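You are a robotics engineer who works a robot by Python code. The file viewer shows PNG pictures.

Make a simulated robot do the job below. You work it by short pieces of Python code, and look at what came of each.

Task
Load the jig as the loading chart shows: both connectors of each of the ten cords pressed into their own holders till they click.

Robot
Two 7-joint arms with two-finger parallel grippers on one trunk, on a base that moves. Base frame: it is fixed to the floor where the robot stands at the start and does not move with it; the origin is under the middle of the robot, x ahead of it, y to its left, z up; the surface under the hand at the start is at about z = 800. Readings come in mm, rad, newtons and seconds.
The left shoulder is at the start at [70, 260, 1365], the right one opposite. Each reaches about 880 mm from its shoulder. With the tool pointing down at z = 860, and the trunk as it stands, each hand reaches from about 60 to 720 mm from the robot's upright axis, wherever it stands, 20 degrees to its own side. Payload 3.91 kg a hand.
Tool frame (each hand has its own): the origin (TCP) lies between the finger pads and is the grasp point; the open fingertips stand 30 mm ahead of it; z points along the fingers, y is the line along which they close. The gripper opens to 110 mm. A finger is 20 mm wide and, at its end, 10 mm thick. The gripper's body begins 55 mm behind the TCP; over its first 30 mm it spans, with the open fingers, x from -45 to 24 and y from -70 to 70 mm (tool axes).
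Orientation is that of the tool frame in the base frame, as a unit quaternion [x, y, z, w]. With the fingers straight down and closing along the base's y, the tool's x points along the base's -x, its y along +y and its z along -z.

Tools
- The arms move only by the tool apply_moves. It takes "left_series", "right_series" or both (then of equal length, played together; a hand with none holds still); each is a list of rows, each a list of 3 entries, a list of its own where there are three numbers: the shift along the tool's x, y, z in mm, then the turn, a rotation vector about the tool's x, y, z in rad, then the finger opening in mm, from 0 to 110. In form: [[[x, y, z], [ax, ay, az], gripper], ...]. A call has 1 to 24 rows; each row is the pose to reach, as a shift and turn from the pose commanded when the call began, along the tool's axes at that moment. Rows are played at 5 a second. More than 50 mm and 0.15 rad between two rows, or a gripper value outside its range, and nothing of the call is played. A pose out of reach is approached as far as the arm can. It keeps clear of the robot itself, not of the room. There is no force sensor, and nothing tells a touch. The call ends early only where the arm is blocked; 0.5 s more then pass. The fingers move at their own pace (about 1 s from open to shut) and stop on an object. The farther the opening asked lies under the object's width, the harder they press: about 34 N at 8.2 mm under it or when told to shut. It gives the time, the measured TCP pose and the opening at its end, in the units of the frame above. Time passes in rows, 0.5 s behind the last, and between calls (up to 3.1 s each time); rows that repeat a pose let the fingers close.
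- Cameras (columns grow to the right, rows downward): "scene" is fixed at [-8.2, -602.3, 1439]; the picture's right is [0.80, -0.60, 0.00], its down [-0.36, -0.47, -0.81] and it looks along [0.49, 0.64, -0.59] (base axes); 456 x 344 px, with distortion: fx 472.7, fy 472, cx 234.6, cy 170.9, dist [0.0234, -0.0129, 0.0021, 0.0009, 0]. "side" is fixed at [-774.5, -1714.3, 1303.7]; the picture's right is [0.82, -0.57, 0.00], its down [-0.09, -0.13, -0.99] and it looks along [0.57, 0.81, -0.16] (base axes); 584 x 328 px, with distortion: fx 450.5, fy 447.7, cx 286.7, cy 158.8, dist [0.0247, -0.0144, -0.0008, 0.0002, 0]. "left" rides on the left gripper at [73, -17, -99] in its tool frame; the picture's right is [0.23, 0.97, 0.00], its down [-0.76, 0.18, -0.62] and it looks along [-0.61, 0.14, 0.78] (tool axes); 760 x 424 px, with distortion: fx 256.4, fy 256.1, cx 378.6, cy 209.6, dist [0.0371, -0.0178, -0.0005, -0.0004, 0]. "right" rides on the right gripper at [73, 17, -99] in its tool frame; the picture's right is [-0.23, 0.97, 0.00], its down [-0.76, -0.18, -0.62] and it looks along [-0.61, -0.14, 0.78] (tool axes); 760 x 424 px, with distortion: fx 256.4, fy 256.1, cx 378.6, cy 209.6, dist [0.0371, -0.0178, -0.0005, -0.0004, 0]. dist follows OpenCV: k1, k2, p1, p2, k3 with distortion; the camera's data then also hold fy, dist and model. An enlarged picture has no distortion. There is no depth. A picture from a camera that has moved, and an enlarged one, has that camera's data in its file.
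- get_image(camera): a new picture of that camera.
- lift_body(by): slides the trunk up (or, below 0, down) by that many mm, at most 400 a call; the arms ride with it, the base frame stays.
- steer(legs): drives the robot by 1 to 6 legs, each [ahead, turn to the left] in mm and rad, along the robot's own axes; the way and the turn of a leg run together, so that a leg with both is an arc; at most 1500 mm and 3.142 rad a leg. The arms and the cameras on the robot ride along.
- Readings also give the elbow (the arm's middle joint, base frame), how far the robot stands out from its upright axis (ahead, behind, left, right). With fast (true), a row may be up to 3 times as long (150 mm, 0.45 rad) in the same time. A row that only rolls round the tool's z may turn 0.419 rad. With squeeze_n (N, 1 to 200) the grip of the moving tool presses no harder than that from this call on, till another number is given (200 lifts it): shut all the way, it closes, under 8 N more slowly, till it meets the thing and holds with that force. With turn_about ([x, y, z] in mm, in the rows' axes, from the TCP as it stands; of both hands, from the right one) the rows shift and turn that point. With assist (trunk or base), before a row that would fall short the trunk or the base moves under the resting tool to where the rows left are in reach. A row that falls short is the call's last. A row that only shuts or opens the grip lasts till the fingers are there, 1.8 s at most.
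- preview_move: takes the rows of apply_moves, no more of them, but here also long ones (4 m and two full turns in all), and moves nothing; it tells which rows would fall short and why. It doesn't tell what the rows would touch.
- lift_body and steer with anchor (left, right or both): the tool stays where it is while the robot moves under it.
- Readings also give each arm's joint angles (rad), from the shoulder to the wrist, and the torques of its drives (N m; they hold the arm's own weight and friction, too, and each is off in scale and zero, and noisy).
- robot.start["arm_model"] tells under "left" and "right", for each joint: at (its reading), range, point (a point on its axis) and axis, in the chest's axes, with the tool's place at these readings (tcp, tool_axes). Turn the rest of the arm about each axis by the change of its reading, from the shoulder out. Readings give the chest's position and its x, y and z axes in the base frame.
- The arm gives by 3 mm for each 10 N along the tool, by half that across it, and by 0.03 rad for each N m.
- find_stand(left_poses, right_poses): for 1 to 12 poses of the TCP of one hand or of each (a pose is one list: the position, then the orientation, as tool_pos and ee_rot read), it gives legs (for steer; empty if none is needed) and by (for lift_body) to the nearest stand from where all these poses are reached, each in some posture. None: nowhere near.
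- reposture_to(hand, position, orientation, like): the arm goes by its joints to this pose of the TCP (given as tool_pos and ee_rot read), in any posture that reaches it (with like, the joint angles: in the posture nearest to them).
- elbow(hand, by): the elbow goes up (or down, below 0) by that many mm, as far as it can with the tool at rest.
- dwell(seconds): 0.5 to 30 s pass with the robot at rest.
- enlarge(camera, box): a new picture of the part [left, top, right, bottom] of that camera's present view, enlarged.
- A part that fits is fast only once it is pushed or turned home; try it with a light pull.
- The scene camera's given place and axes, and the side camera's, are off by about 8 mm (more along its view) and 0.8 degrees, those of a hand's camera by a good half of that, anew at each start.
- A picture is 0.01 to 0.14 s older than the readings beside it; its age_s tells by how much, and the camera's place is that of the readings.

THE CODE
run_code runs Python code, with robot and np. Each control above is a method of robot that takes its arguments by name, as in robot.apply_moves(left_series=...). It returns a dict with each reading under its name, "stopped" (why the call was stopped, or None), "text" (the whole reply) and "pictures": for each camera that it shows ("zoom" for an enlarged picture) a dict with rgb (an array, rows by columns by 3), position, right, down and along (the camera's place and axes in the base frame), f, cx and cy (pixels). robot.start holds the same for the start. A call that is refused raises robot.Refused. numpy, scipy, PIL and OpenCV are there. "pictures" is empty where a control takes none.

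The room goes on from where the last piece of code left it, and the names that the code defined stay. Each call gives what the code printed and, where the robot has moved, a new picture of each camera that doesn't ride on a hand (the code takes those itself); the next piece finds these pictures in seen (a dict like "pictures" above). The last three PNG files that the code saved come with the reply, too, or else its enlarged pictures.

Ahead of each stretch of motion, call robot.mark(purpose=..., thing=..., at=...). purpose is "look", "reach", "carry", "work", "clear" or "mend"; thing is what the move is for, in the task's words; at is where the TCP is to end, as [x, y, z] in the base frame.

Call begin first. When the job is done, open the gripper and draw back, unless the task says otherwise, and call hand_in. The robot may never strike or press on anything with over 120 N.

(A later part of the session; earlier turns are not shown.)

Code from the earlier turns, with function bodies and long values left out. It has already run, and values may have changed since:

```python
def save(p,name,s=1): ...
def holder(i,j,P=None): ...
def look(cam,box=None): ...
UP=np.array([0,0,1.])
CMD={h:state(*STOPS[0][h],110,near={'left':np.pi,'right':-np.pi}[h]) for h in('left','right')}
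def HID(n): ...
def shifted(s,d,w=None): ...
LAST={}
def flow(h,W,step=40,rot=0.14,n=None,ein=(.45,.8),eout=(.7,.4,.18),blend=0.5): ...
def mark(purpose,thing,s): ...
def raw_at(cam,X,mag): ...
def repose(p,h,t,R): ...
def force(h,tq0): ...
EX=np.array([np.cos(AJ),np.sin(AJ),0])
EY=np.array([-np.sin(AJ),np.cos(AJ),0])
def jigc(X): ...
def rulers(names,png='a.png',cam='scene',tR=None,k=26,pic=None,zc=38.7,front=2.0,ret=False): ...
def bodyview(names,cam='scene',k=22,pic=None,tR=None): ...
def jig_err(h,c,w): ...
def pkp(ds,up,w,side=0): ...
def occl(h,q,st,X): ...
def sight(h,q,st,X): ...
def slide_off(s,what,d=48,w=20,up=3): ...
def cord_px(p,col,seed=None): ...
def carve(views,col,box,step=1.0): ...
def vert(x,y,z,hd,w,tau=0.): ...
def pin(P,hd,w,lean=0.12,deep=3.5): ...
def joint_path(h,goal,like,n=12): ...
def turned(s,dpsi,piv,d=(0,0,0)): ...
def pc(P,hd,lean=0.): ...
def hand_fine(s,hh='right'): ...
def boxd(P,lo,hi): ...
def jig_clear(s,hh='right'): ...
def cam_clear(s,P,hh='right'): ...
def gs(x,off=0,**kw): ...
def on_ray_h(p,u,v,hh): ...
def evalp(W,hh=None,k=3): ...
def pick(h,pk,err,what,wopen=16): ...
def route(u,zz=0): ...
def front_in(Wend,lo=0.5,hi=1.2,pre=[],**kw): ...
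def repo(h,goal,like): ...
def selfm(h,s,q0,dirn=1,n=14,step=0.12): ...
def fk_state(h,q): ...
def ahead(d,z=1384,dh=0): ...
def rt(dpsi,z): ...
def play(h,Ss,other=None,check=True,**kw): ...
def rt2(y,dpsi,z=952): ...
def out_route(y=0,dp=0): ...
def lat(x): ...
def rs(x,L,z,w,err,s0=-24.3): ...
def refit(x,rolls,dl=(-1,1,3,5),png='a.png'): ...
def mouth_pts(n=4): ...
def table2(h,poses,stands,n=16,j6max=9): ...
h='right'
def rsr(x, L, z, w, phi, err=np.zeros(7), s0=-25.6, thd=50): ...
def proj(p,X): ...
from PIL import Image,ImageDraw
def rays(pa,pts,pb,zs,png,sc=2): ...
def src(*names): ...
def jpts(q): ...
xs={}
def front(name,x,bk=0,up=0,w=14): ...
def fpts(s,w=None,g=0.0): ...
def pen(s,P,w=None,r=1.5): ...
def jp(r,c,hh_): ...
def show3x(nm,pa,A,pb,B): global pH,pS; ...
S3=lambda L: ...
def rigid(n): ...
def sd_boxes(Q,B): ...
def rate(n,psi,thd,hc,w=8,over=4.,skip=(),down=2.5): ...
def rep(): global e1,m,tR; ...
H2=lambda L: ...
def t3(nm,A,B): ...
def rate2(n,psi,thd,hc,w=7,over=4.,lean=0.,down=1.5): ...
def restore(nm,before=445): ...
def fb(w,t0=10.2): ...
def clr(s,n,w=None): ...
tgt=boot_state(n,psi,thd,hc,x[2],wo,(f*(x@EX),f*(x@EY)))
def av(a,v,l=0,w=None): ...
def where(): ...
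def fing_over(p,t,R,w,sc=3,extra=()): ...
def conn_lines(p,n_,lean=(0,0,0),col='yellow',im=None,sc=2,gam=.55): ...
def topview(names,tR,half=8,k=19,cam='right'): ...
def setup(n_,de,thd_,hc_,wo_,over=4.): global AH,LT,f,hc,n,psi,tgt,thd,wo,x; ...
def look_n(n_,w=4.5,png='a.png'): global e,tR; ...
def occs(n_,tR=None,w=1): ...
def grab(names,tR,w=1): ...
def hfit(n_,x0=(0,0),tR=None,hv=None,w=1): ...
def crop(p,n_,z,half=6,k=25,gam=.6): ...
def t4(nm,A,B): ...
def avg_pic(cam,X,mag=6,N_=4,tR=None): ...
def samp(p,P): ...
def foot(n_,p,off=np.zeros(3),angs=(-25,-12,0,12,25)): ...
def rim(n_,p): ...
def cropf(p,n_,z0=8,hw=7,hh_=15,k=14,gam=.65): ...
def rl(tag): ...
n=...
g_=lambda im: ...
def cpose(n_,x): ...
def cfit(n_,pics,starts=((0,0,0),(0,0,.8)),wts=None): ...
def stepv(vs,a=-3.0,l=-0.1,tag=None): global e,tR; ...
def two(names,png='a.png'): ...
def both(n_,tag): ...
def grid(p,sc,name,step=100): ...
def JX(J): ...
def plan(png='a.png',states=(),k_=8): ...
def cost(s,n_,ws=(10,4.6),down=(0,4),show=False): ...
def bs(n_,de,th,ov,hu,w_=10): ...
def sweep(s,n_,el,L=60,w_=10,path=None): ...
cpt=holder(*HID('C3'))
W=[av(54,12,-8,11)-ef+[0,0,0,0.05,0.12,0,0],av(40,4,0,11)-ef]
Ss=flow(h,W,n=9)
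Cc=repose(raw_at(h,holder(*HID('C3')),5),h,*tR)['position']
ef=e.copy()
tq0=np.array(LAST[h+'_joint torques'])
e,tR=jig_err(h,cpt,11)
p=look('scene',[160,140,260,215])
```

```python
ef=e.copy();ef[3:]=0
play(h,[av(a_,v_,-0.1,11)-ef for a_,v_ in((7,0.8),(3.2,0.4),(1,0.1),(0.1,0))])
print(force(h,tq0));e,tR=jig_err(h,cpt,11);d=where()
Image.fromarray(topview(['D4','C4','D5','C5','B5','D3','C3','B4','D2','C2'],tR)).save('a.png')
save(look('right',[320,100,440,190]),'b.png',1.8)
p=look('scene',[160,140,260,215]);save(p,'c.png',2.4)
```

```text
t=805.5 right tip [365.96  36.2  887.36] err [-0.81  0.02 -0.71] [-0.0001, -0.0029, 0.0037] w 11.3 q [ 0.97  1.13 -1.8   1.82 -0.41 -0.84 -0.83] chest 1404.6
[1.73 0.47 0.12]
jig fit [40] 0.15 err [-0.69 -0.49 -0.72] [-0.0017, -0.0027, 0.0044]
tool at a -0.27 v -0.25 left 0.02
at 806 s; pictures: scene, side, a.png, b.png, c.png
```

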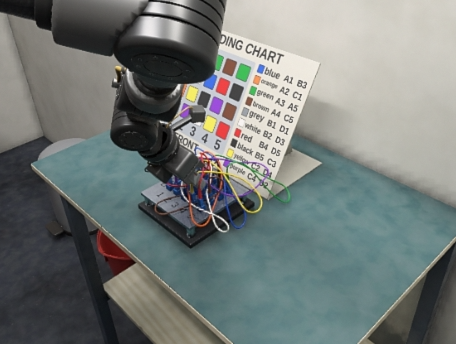

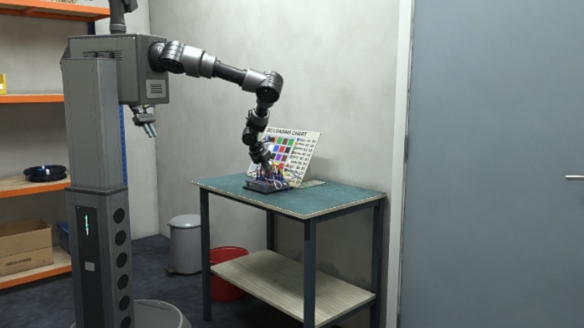

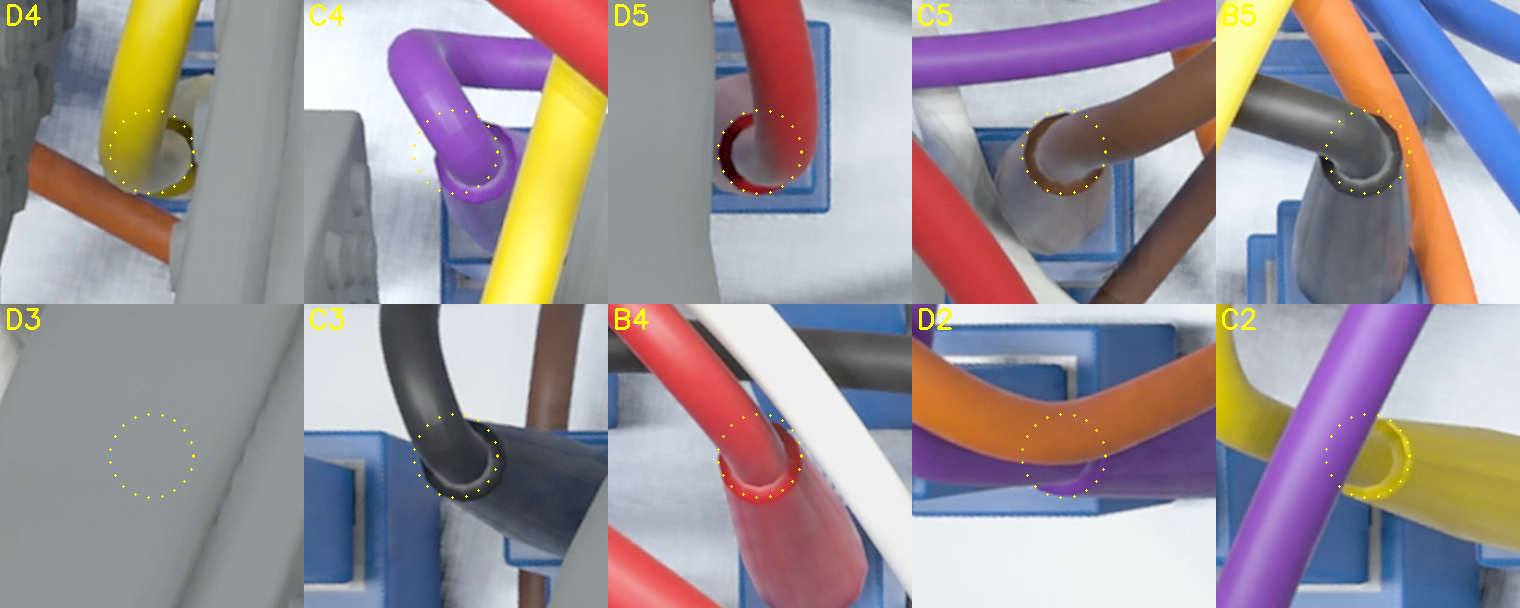

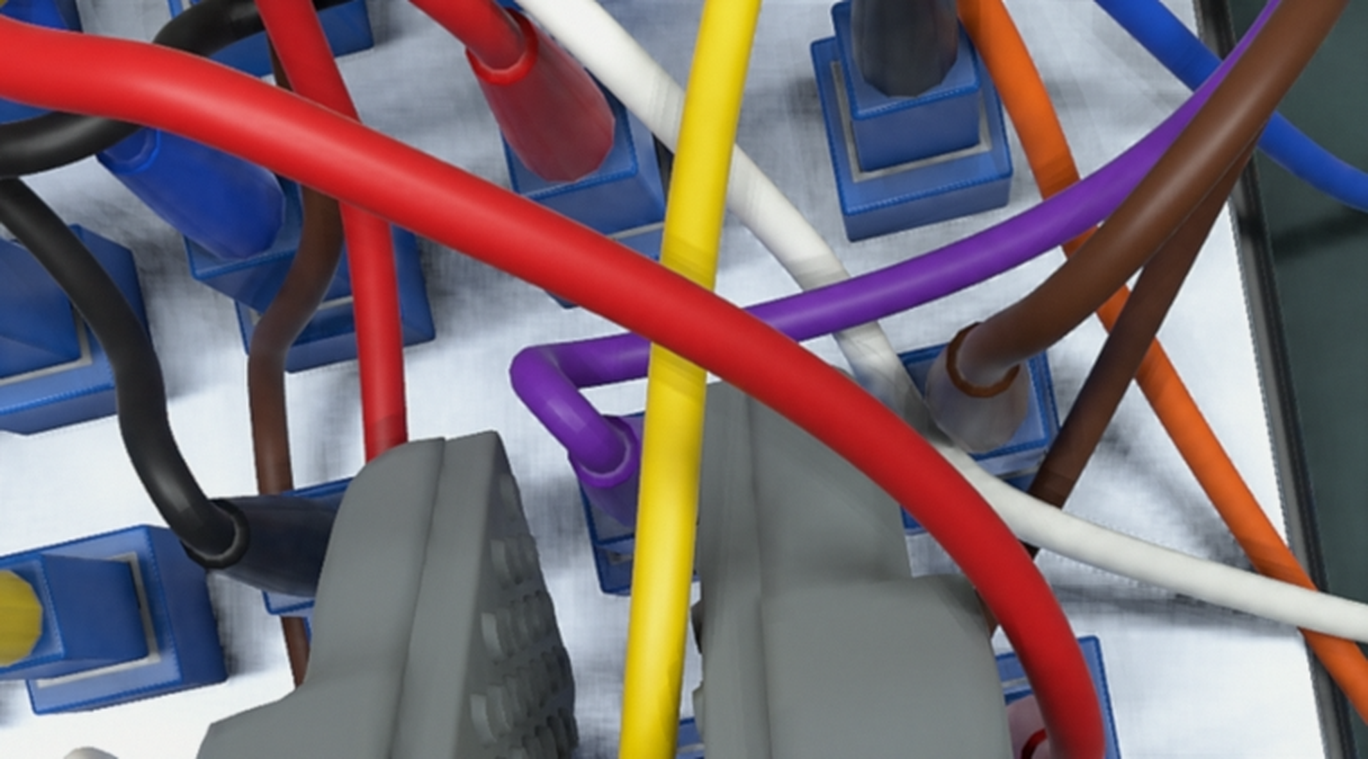

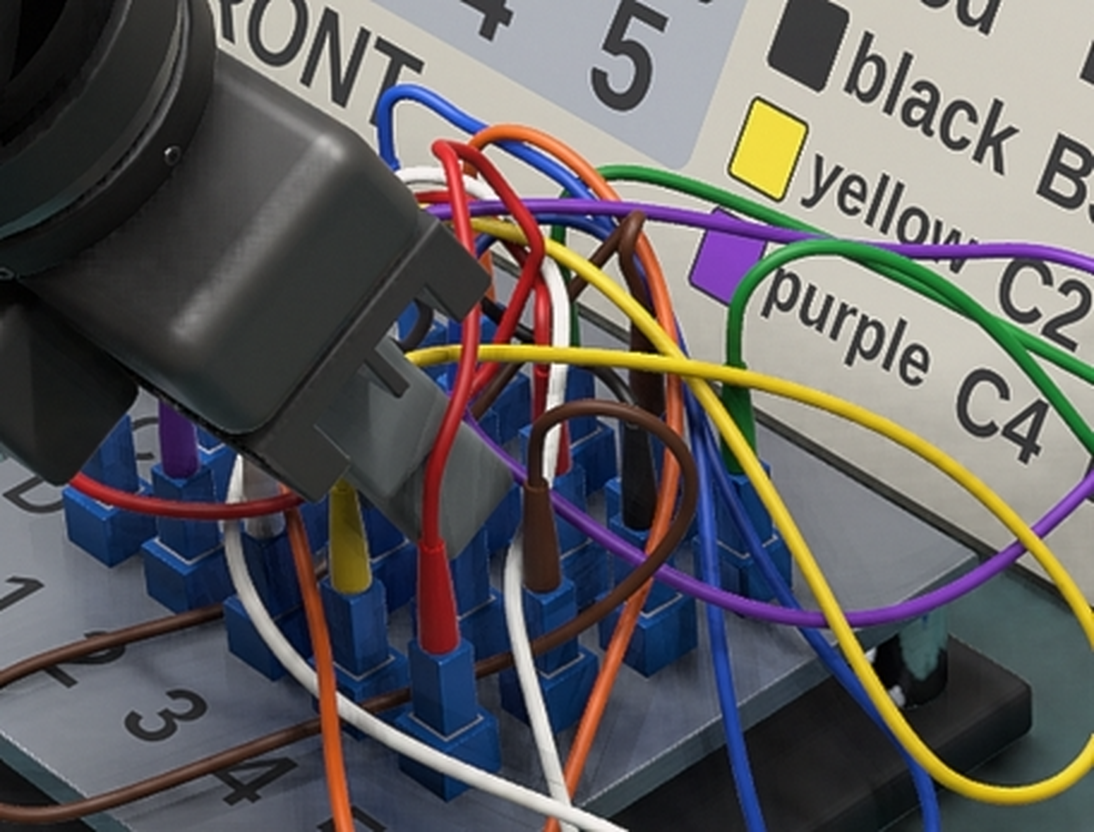

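```python
ef=e.copy();ef[3:]=0
mark('work','purple connector in C4',av(-1,-3,0.4))
s0_=av(-0.8,-0.25,0,11)-ef
play(h,[s0_,shifted(s0_,0,0)],check=False)
tq0=np.array(LAST[h+'_joint torques'])
e,tR=jig_err(h,cpt,5);d=where()
TV=[topview(['D4','C4','D5','C5','C3'],tR)];BV=[bodyview(['C4'])]
def stp(vs,a,l,names=None):
    global e,tR
    play(h,[av(a,v,l,0)-ef for v in vs],check=False)
    F=force(h,tq0);e,tR=jig_err(h,cpt,5);d=where();print('cmd %.1f tool %.2f lag %.2f F'%(vs[-1],d[2],d[2]-vs[-1]),np.round(F,1))
    TV.append(topview(names or NT,tR));BV.append(bodyview([n]));Image.fromarray(np.vstack(TV[-4:])).save('a.png');Image.fromarray(np.hstack(BV[-4:])).save('b.png');return d
NT=['D4','C4','D5','C5','C3']
d=stp([-2.5,-5.5],-0.9,0.4)
```

```text
t=806.8 right tip [369.06  37.39 886.31] err [ 1.76  1.17 -1.77] [-0.0011, -0.0014, 0.0056] w 3.8 q [ 0.97  1.13 -1.8   1.81 -0.4  -0.84 -0.83] chest 1404.6
jig fit [42] 0.13 err [-0.02 -0.25 -0.96] [-0.0017, -0.0014, 0.0059]
tool at a -1.49 v -0.49 left 0.15
t=807.5 right tip [366.85  37.01 886.64] err [-0.51  0.37  3.81] [-0.0033, 0.0068, 0.0041] w 3.8 q [ 0.97  1.12 -1.8   1.81 -0.39 -0.84 -0.84] chest 1404.7
jig fit [42] 0.15 err [-0.32 -0.59  4.24] [-0.0051, 0.0072, 0.005]
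tool at a -1.26 v -0.54 left 0.25
cmd -5.5 tool -0.54 lag 4.96 F [  0.7   1.5 -10.8]
at 807 s; pictures: scene, side, a.png, b.png
```

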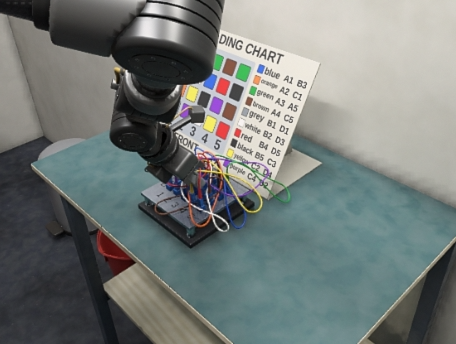

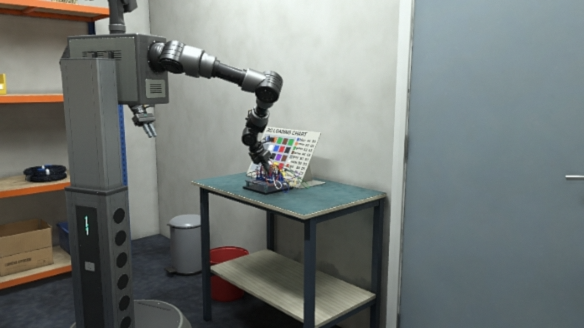

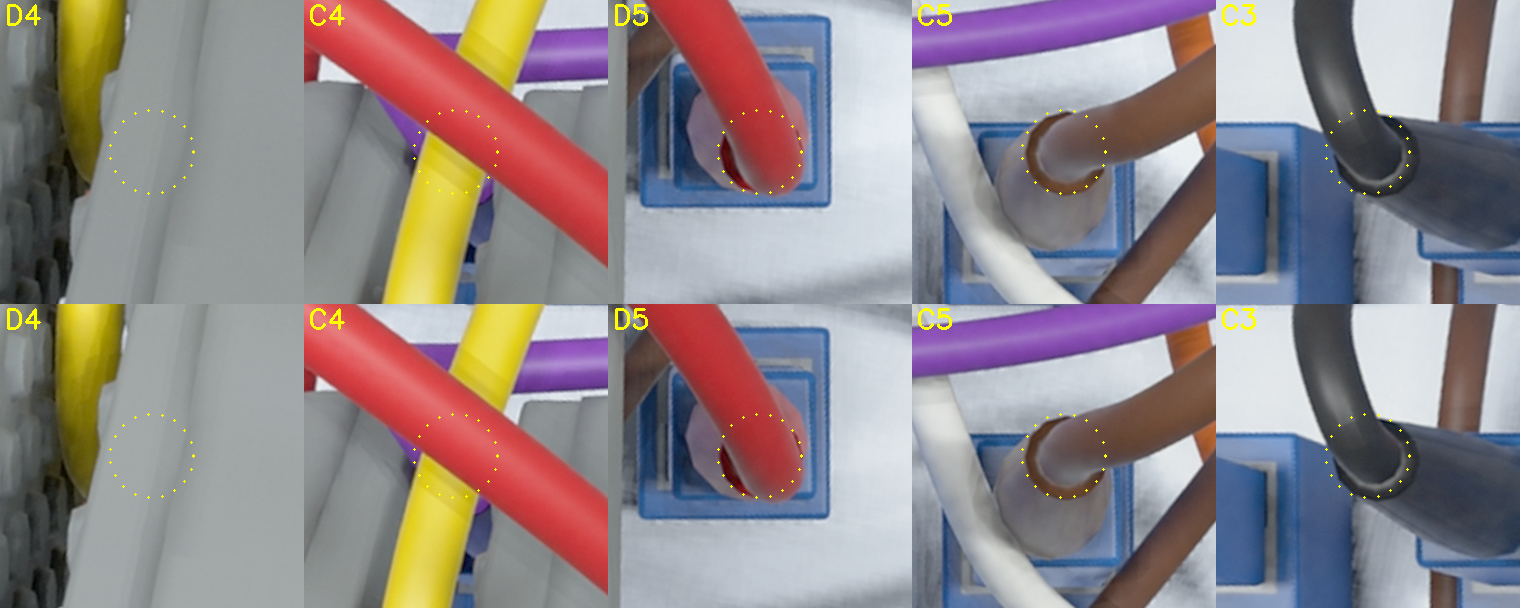

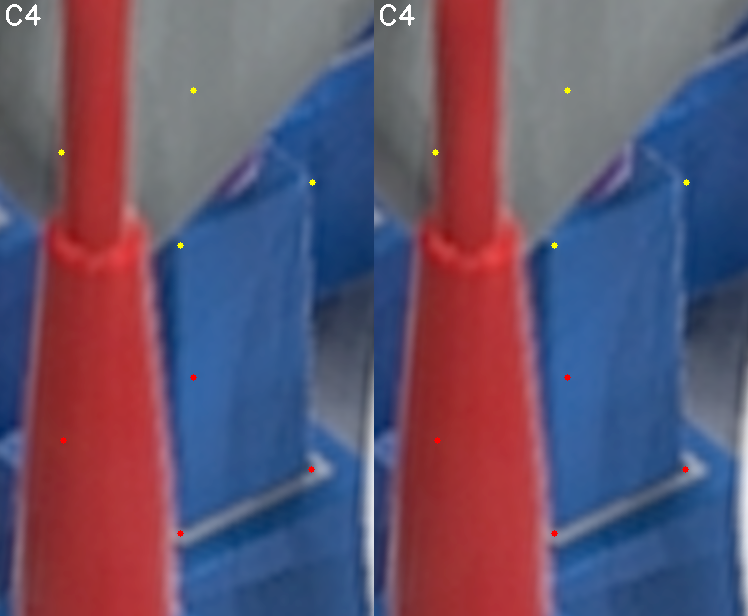

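```python
d=stp([-8,-10.5,-11.2],-1.2,0.6)
```

```text
t=808.2 right tip [367.63  36.3  885.17] err [-0.   -0.57  8.04] [-0.0083, 0.0173, 0.001] w 4.0 q [ 0.96  1.12 -1.81  1.8  -0.37 -0.86 -0.85] chest 1405.5
jig fit [41] 0.13 err [-0.23 -0.41  8.94] [-0.0082, 0.0179, 0.0025]
tool at a -1.67 v -1.54 left 0.62
cmd -11.2 tool -1.54 lag 9.66 F [ -0.2   3.9 -21.8]
at 808 s; pictures: scene, side, a.png, b.png
```

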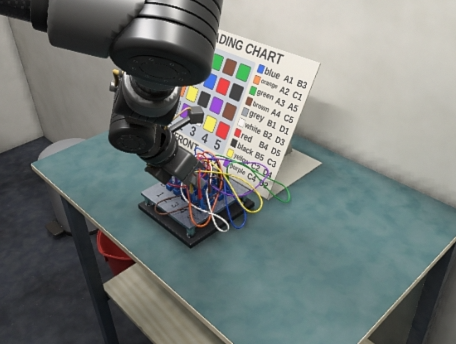

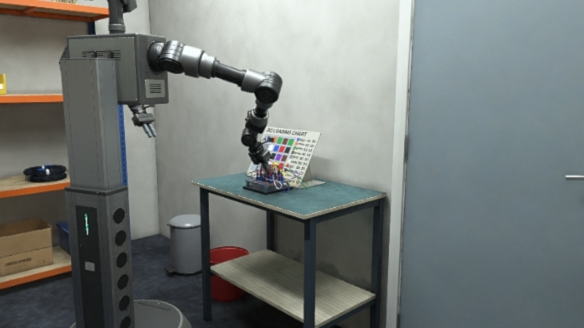

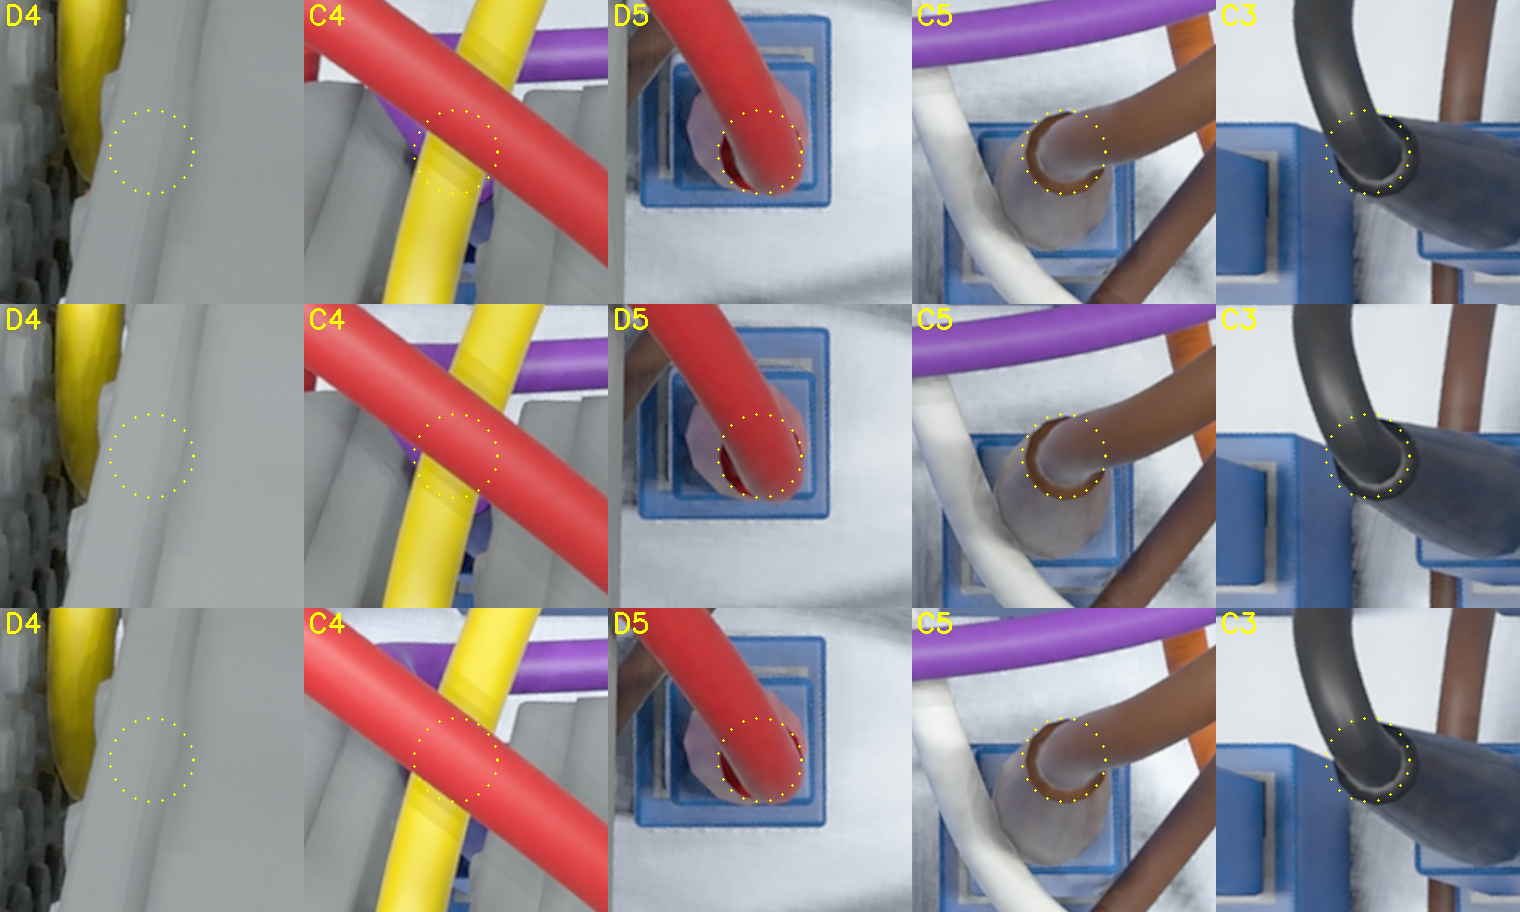

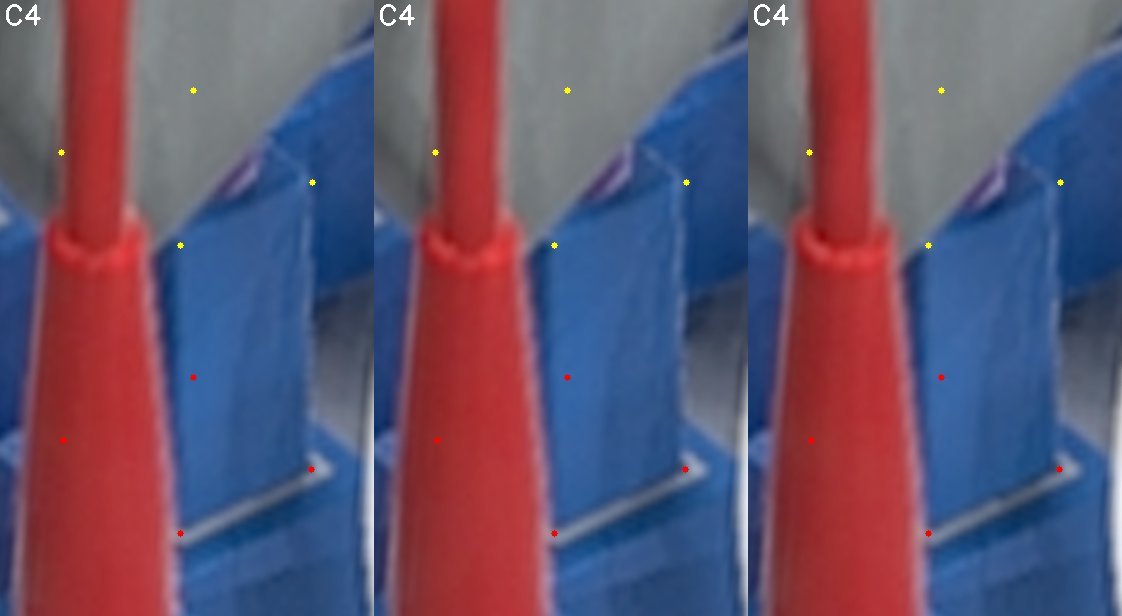

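```python
d=stp([-12.6,-13.8],-1.2,0.45)
```

```text
t=808.8 right tip [367.31  37.82 885.23] err [-0.34  1.1  10.7 ] [-0.0084, 0.022, 0.002] w 4.0 q [ 0.96  1.12 -1.81  1.8  -0.36 -0.86 -0.85] chest 1404.0
jig fit [40] 0.16 err [-0.22 -0.02 11.25] [-0.0089, 0.0224, 0.0029]
tool at a -1.72 v -1.83 left 0.85
cmd -13.8 tool -1.83 lag 11.97 F [  2.    4.3 -27.4]
at 809 s; pictures: scene, side, a.png, b.png
```

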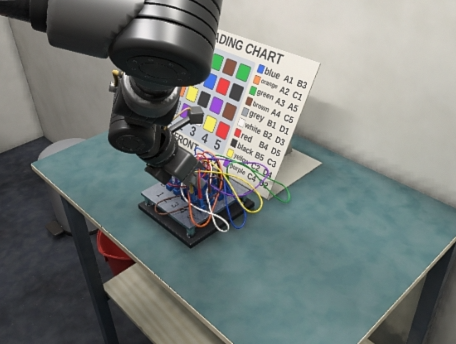

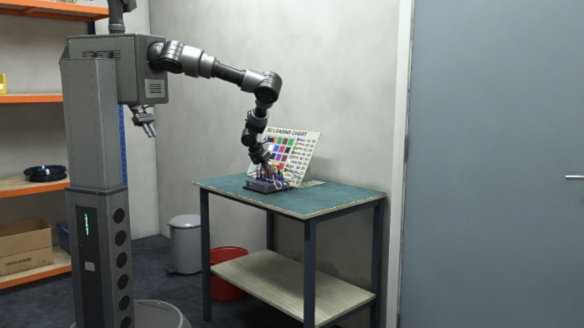

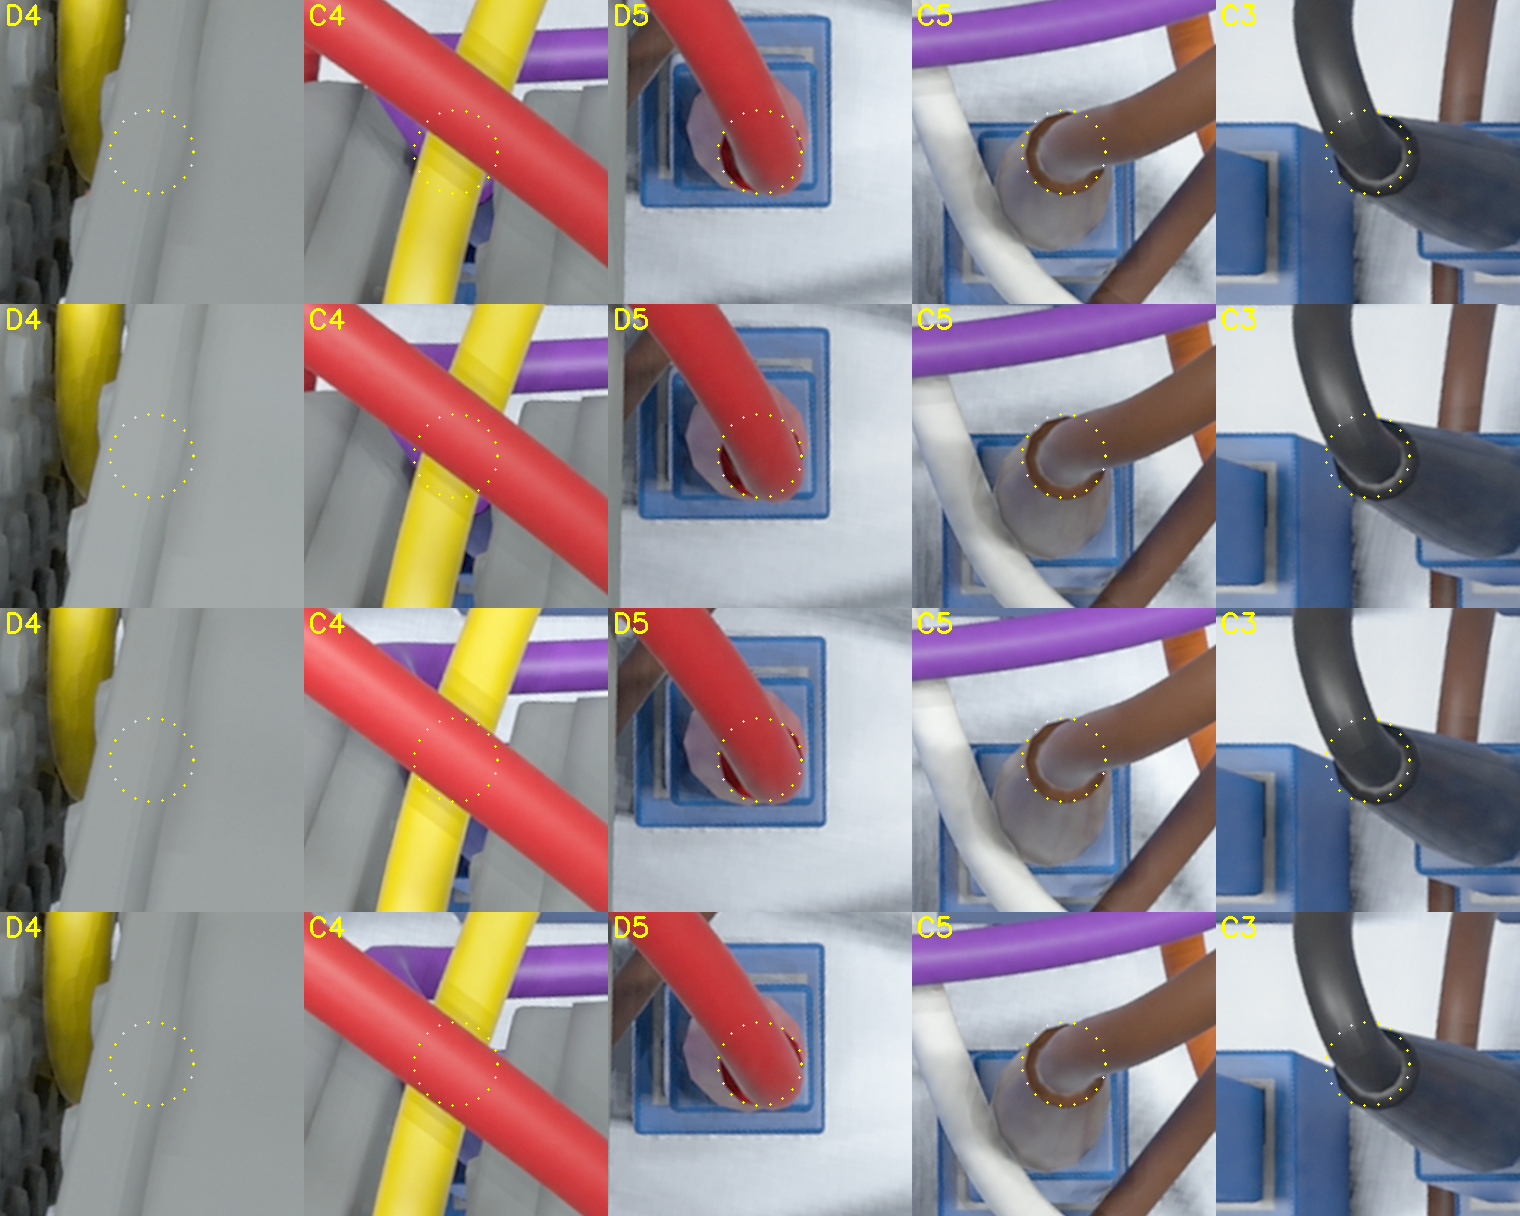

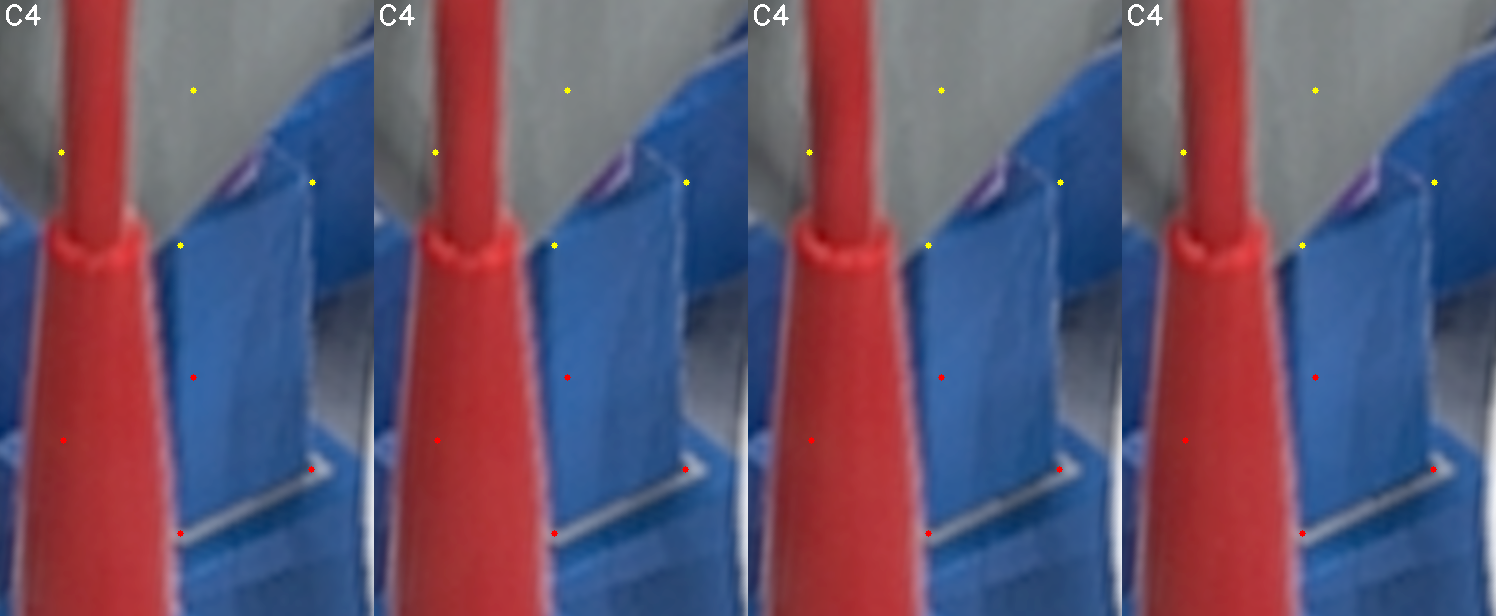

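```python
play(h,[av(-1.4,-8,0.45,0)-ef,av(-1.7,-2.5,0.45,0)-ef],check=False) if False else None
play(h,[av(-1.4,-8,0.45,0)-ef,av(-1.7,-2.5,0.45,0)-ef,av(-1.8,0.6,0.45,0)-ef,av(-1.8,2.5,0.45,0)-ef],check=False)
F=force(h,tq0);e,tR=jig_err(h,cpt,5);d=where();print('lag',d[2]-2.5,F)
TV.append(topview(NT,tR));BV.append(bodyview([n]));Image.fromarray(np.vstack(TV[-2:])).save('a.png');Image.fromarray(np.hstack([BV[0]]+BV[-3:])).save('b.png')
```

```text
t=809.8 right tip [368.24  38.06 886.74] err [-0.    1.27 -4.09] [0.0007, -0.0104, 0.0044] w 3.8 q [ 0.97  1.13 -1.79  1.81 -0.42 -0.83 -0.83] chest 1404.7
jig fit [41] 0.19 err [-0.28 -0.49 -4.65] [-0.0005, -0.0101, 0.0047]
tool at a -2.21 v -1.43 left 0.40
lag -3.9345933088305856 [-1.15 -1.54 12.72]
at 810 s; pictures: scene, side, a.png, b.png
```

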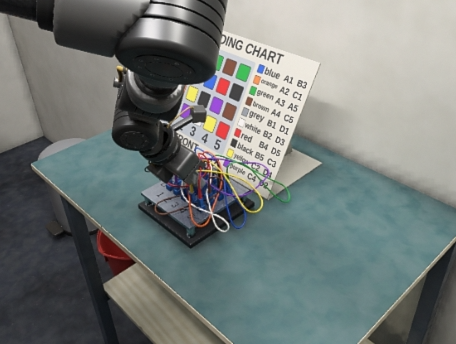

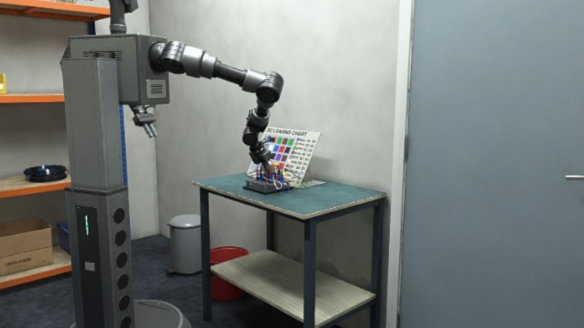

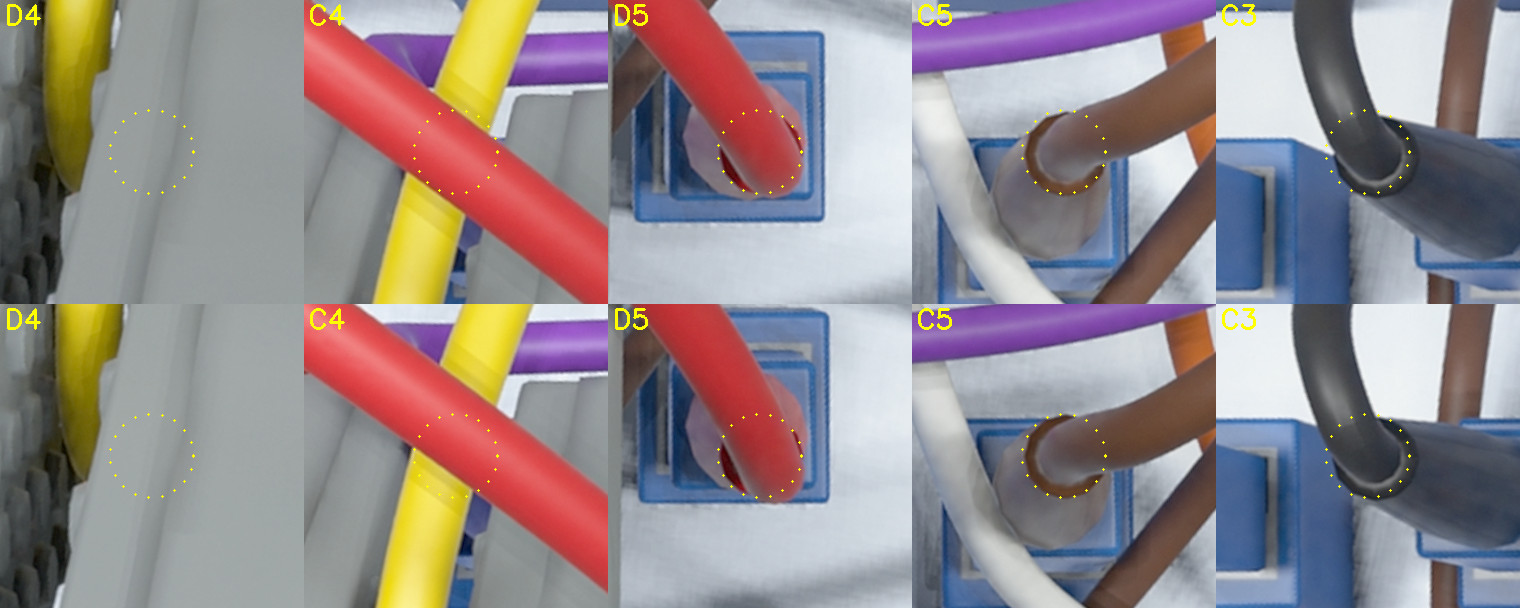

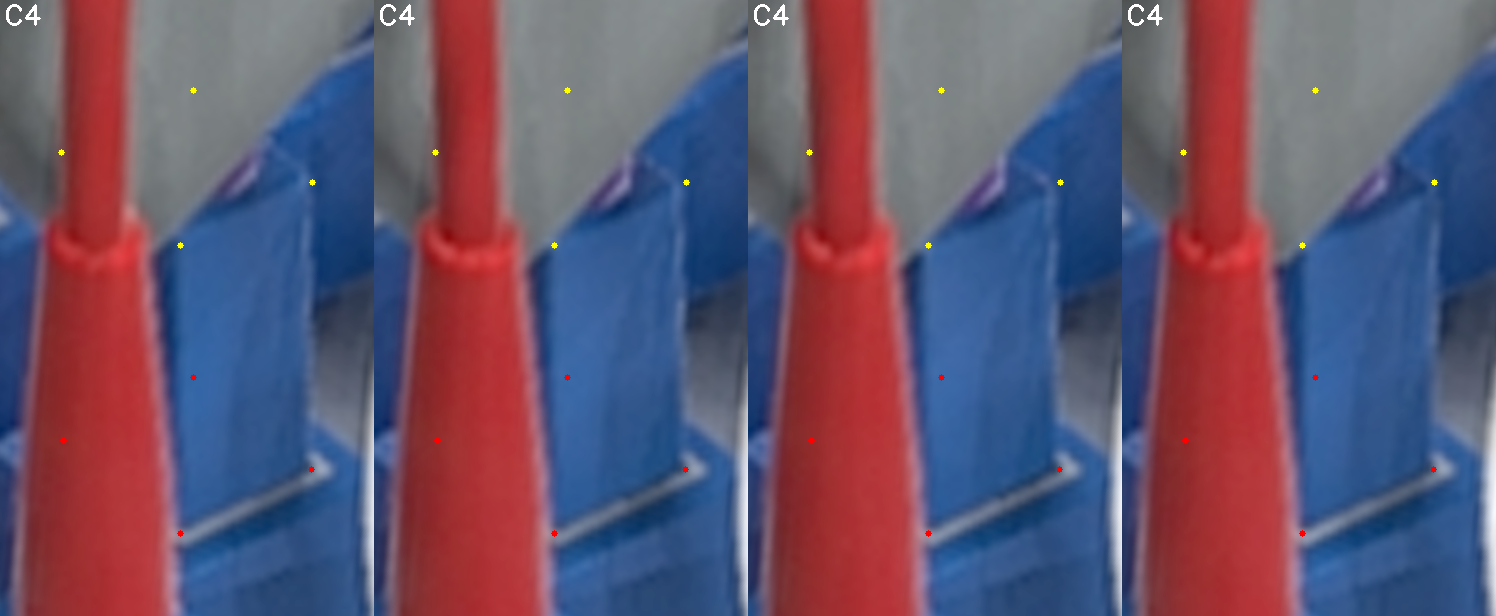

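```python
mark('clear','purple connector',av(24,1,0.3))
s_=av(-1.5,-1.7,0.45,0)-ef
play(h,[s_],check=False)
play(h,[s_,s_],check=False,squeeze_n=1)
play(h,[shifted(s_,0,9)],check=False)
F=force(h,tq0);e,tR=jig_err(h,cpt,9);d=where()
TV.append(topview(NT,tR));BV.append(bodyview([n]));Image.fromarray(np.vstack(TV[-1:])).save('a.png');Image.fromarray(np.hstack([BV[0]]+BV[-3:])).save('b.png')
```

```text
t=810.6 right tip [368.63  36.27 885.17] err [ 0.69 -0.48 -1.46] [-0.002, -0.0039, 0.0044] w 3.8 q [ 0.99  1.12 -1.83  1.8  -0.4  -0.83 -0.82] chest 1406.2
t=811.5 right tip [368.66  36.29 885.26] err [ 0.71 -0.47 -1.37] [-0.0023, -0.0045, 0.0039] w 4.9 q [ 0.99  1.12 -1.83  1.8  -0.4  -0.83 -0.82] chest 1406.1
t=812.7 right tip [368.92  37.75 887.47] err [0.98 1.   0.84] [-0.0025, -0.0041, 0.0043] w 8.0 q [ 0.99  1.12 -1.83  1.8  -0.4  -0.83 -0.82] chest 1406.1
jig fit [39] 0.14 err [-0.03 -0.2  -0.49] [-0.0032, -0.0041, 0.0046]
tool at a -2.19 v -1.47 left 0.65
at 813 s; pictures: scene, side, a.png, b.png
```

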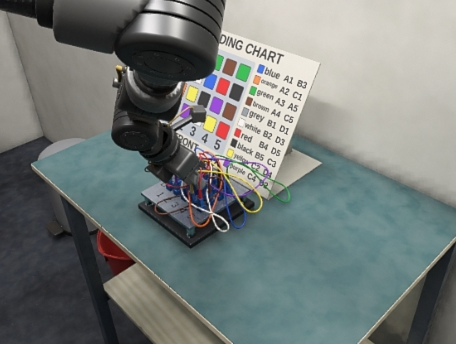

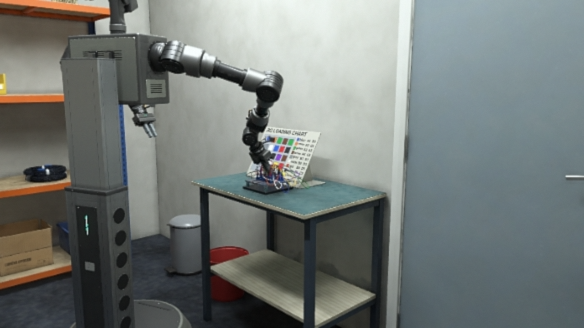

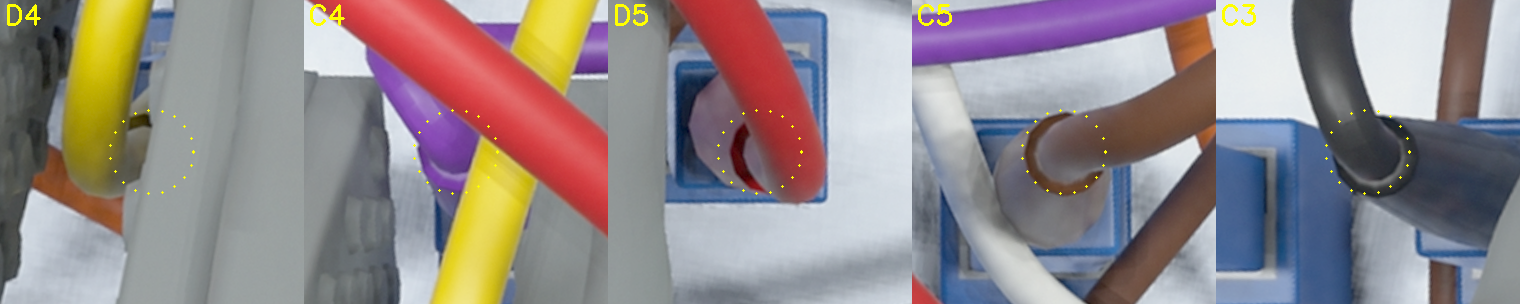

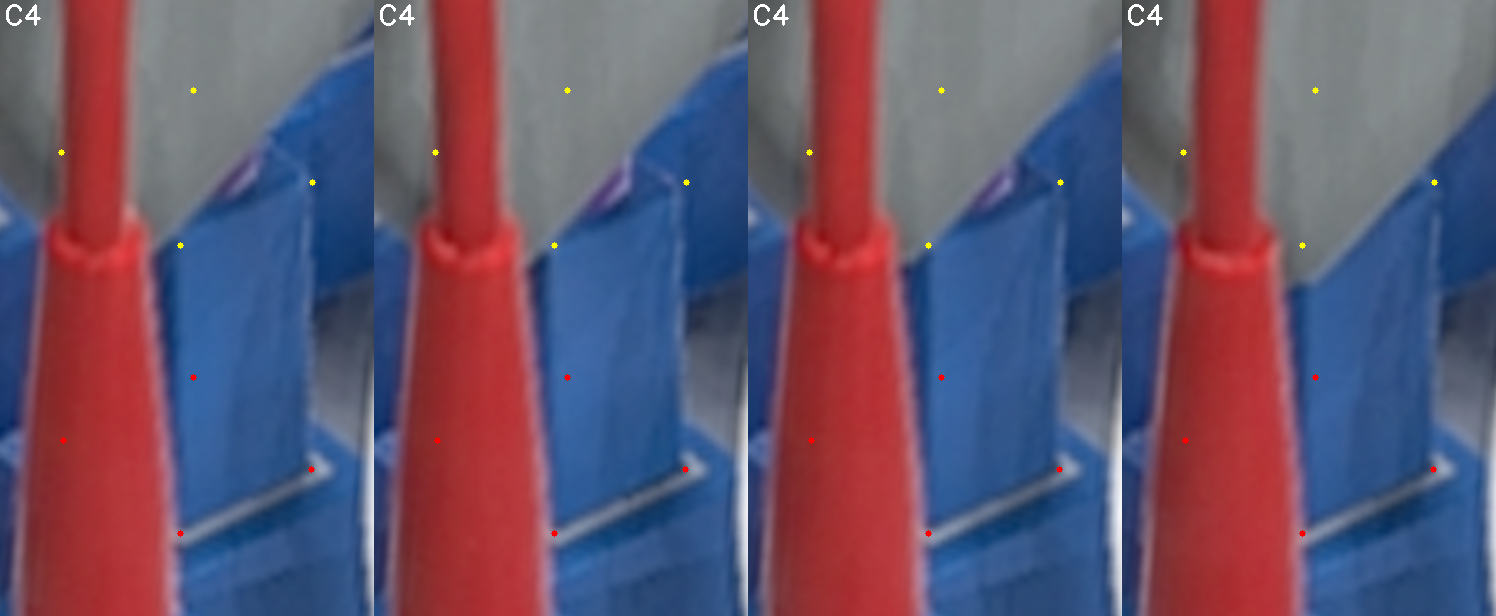

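```python
play(h,[av(a_,v_,l_,9)-ef for a_,v_,l_ in((0.5,-1.2,0.3),(5,-0.5,0.2),(11,0.2,0.1),(17,0.4,0),(21,0.2,0),(23,0,0))],squeeze_n=200)
F=force(h,tq0);e,tR=jig_err(h,cpt,9);d=where()
Image.fromarray(topview(['D4','C4','D5','C5','B5','D3','C3','B4','D2','C2'],tR)).save('a.png')
Image.fromarray(g_(rulers(['D5','C5','D4','C4','B5'],ret=True))).save('b.png')
save(look('right',[290,60,470,210]),'c.png',1.8)
```

```text
t=814.2 right tip [342.49  33.03 887.84] err [-1.19 -0.34 -0.49] [-0.0008, -0.0049, 0.0029] w 8.0 q [ 0.96  1.14 -1.84  1.88 -0.38 -0.9  -0.82] chest 1406.1
jig fit [60] 0.13 err [-1.22 -0.63 -0.6 ] [-0.0024, -0.0043, 0.0068]
tool at a 23.53 v 0.12 left -0.08
at 814 s; pictures: scene, side, a.png, b.png, c.png
```

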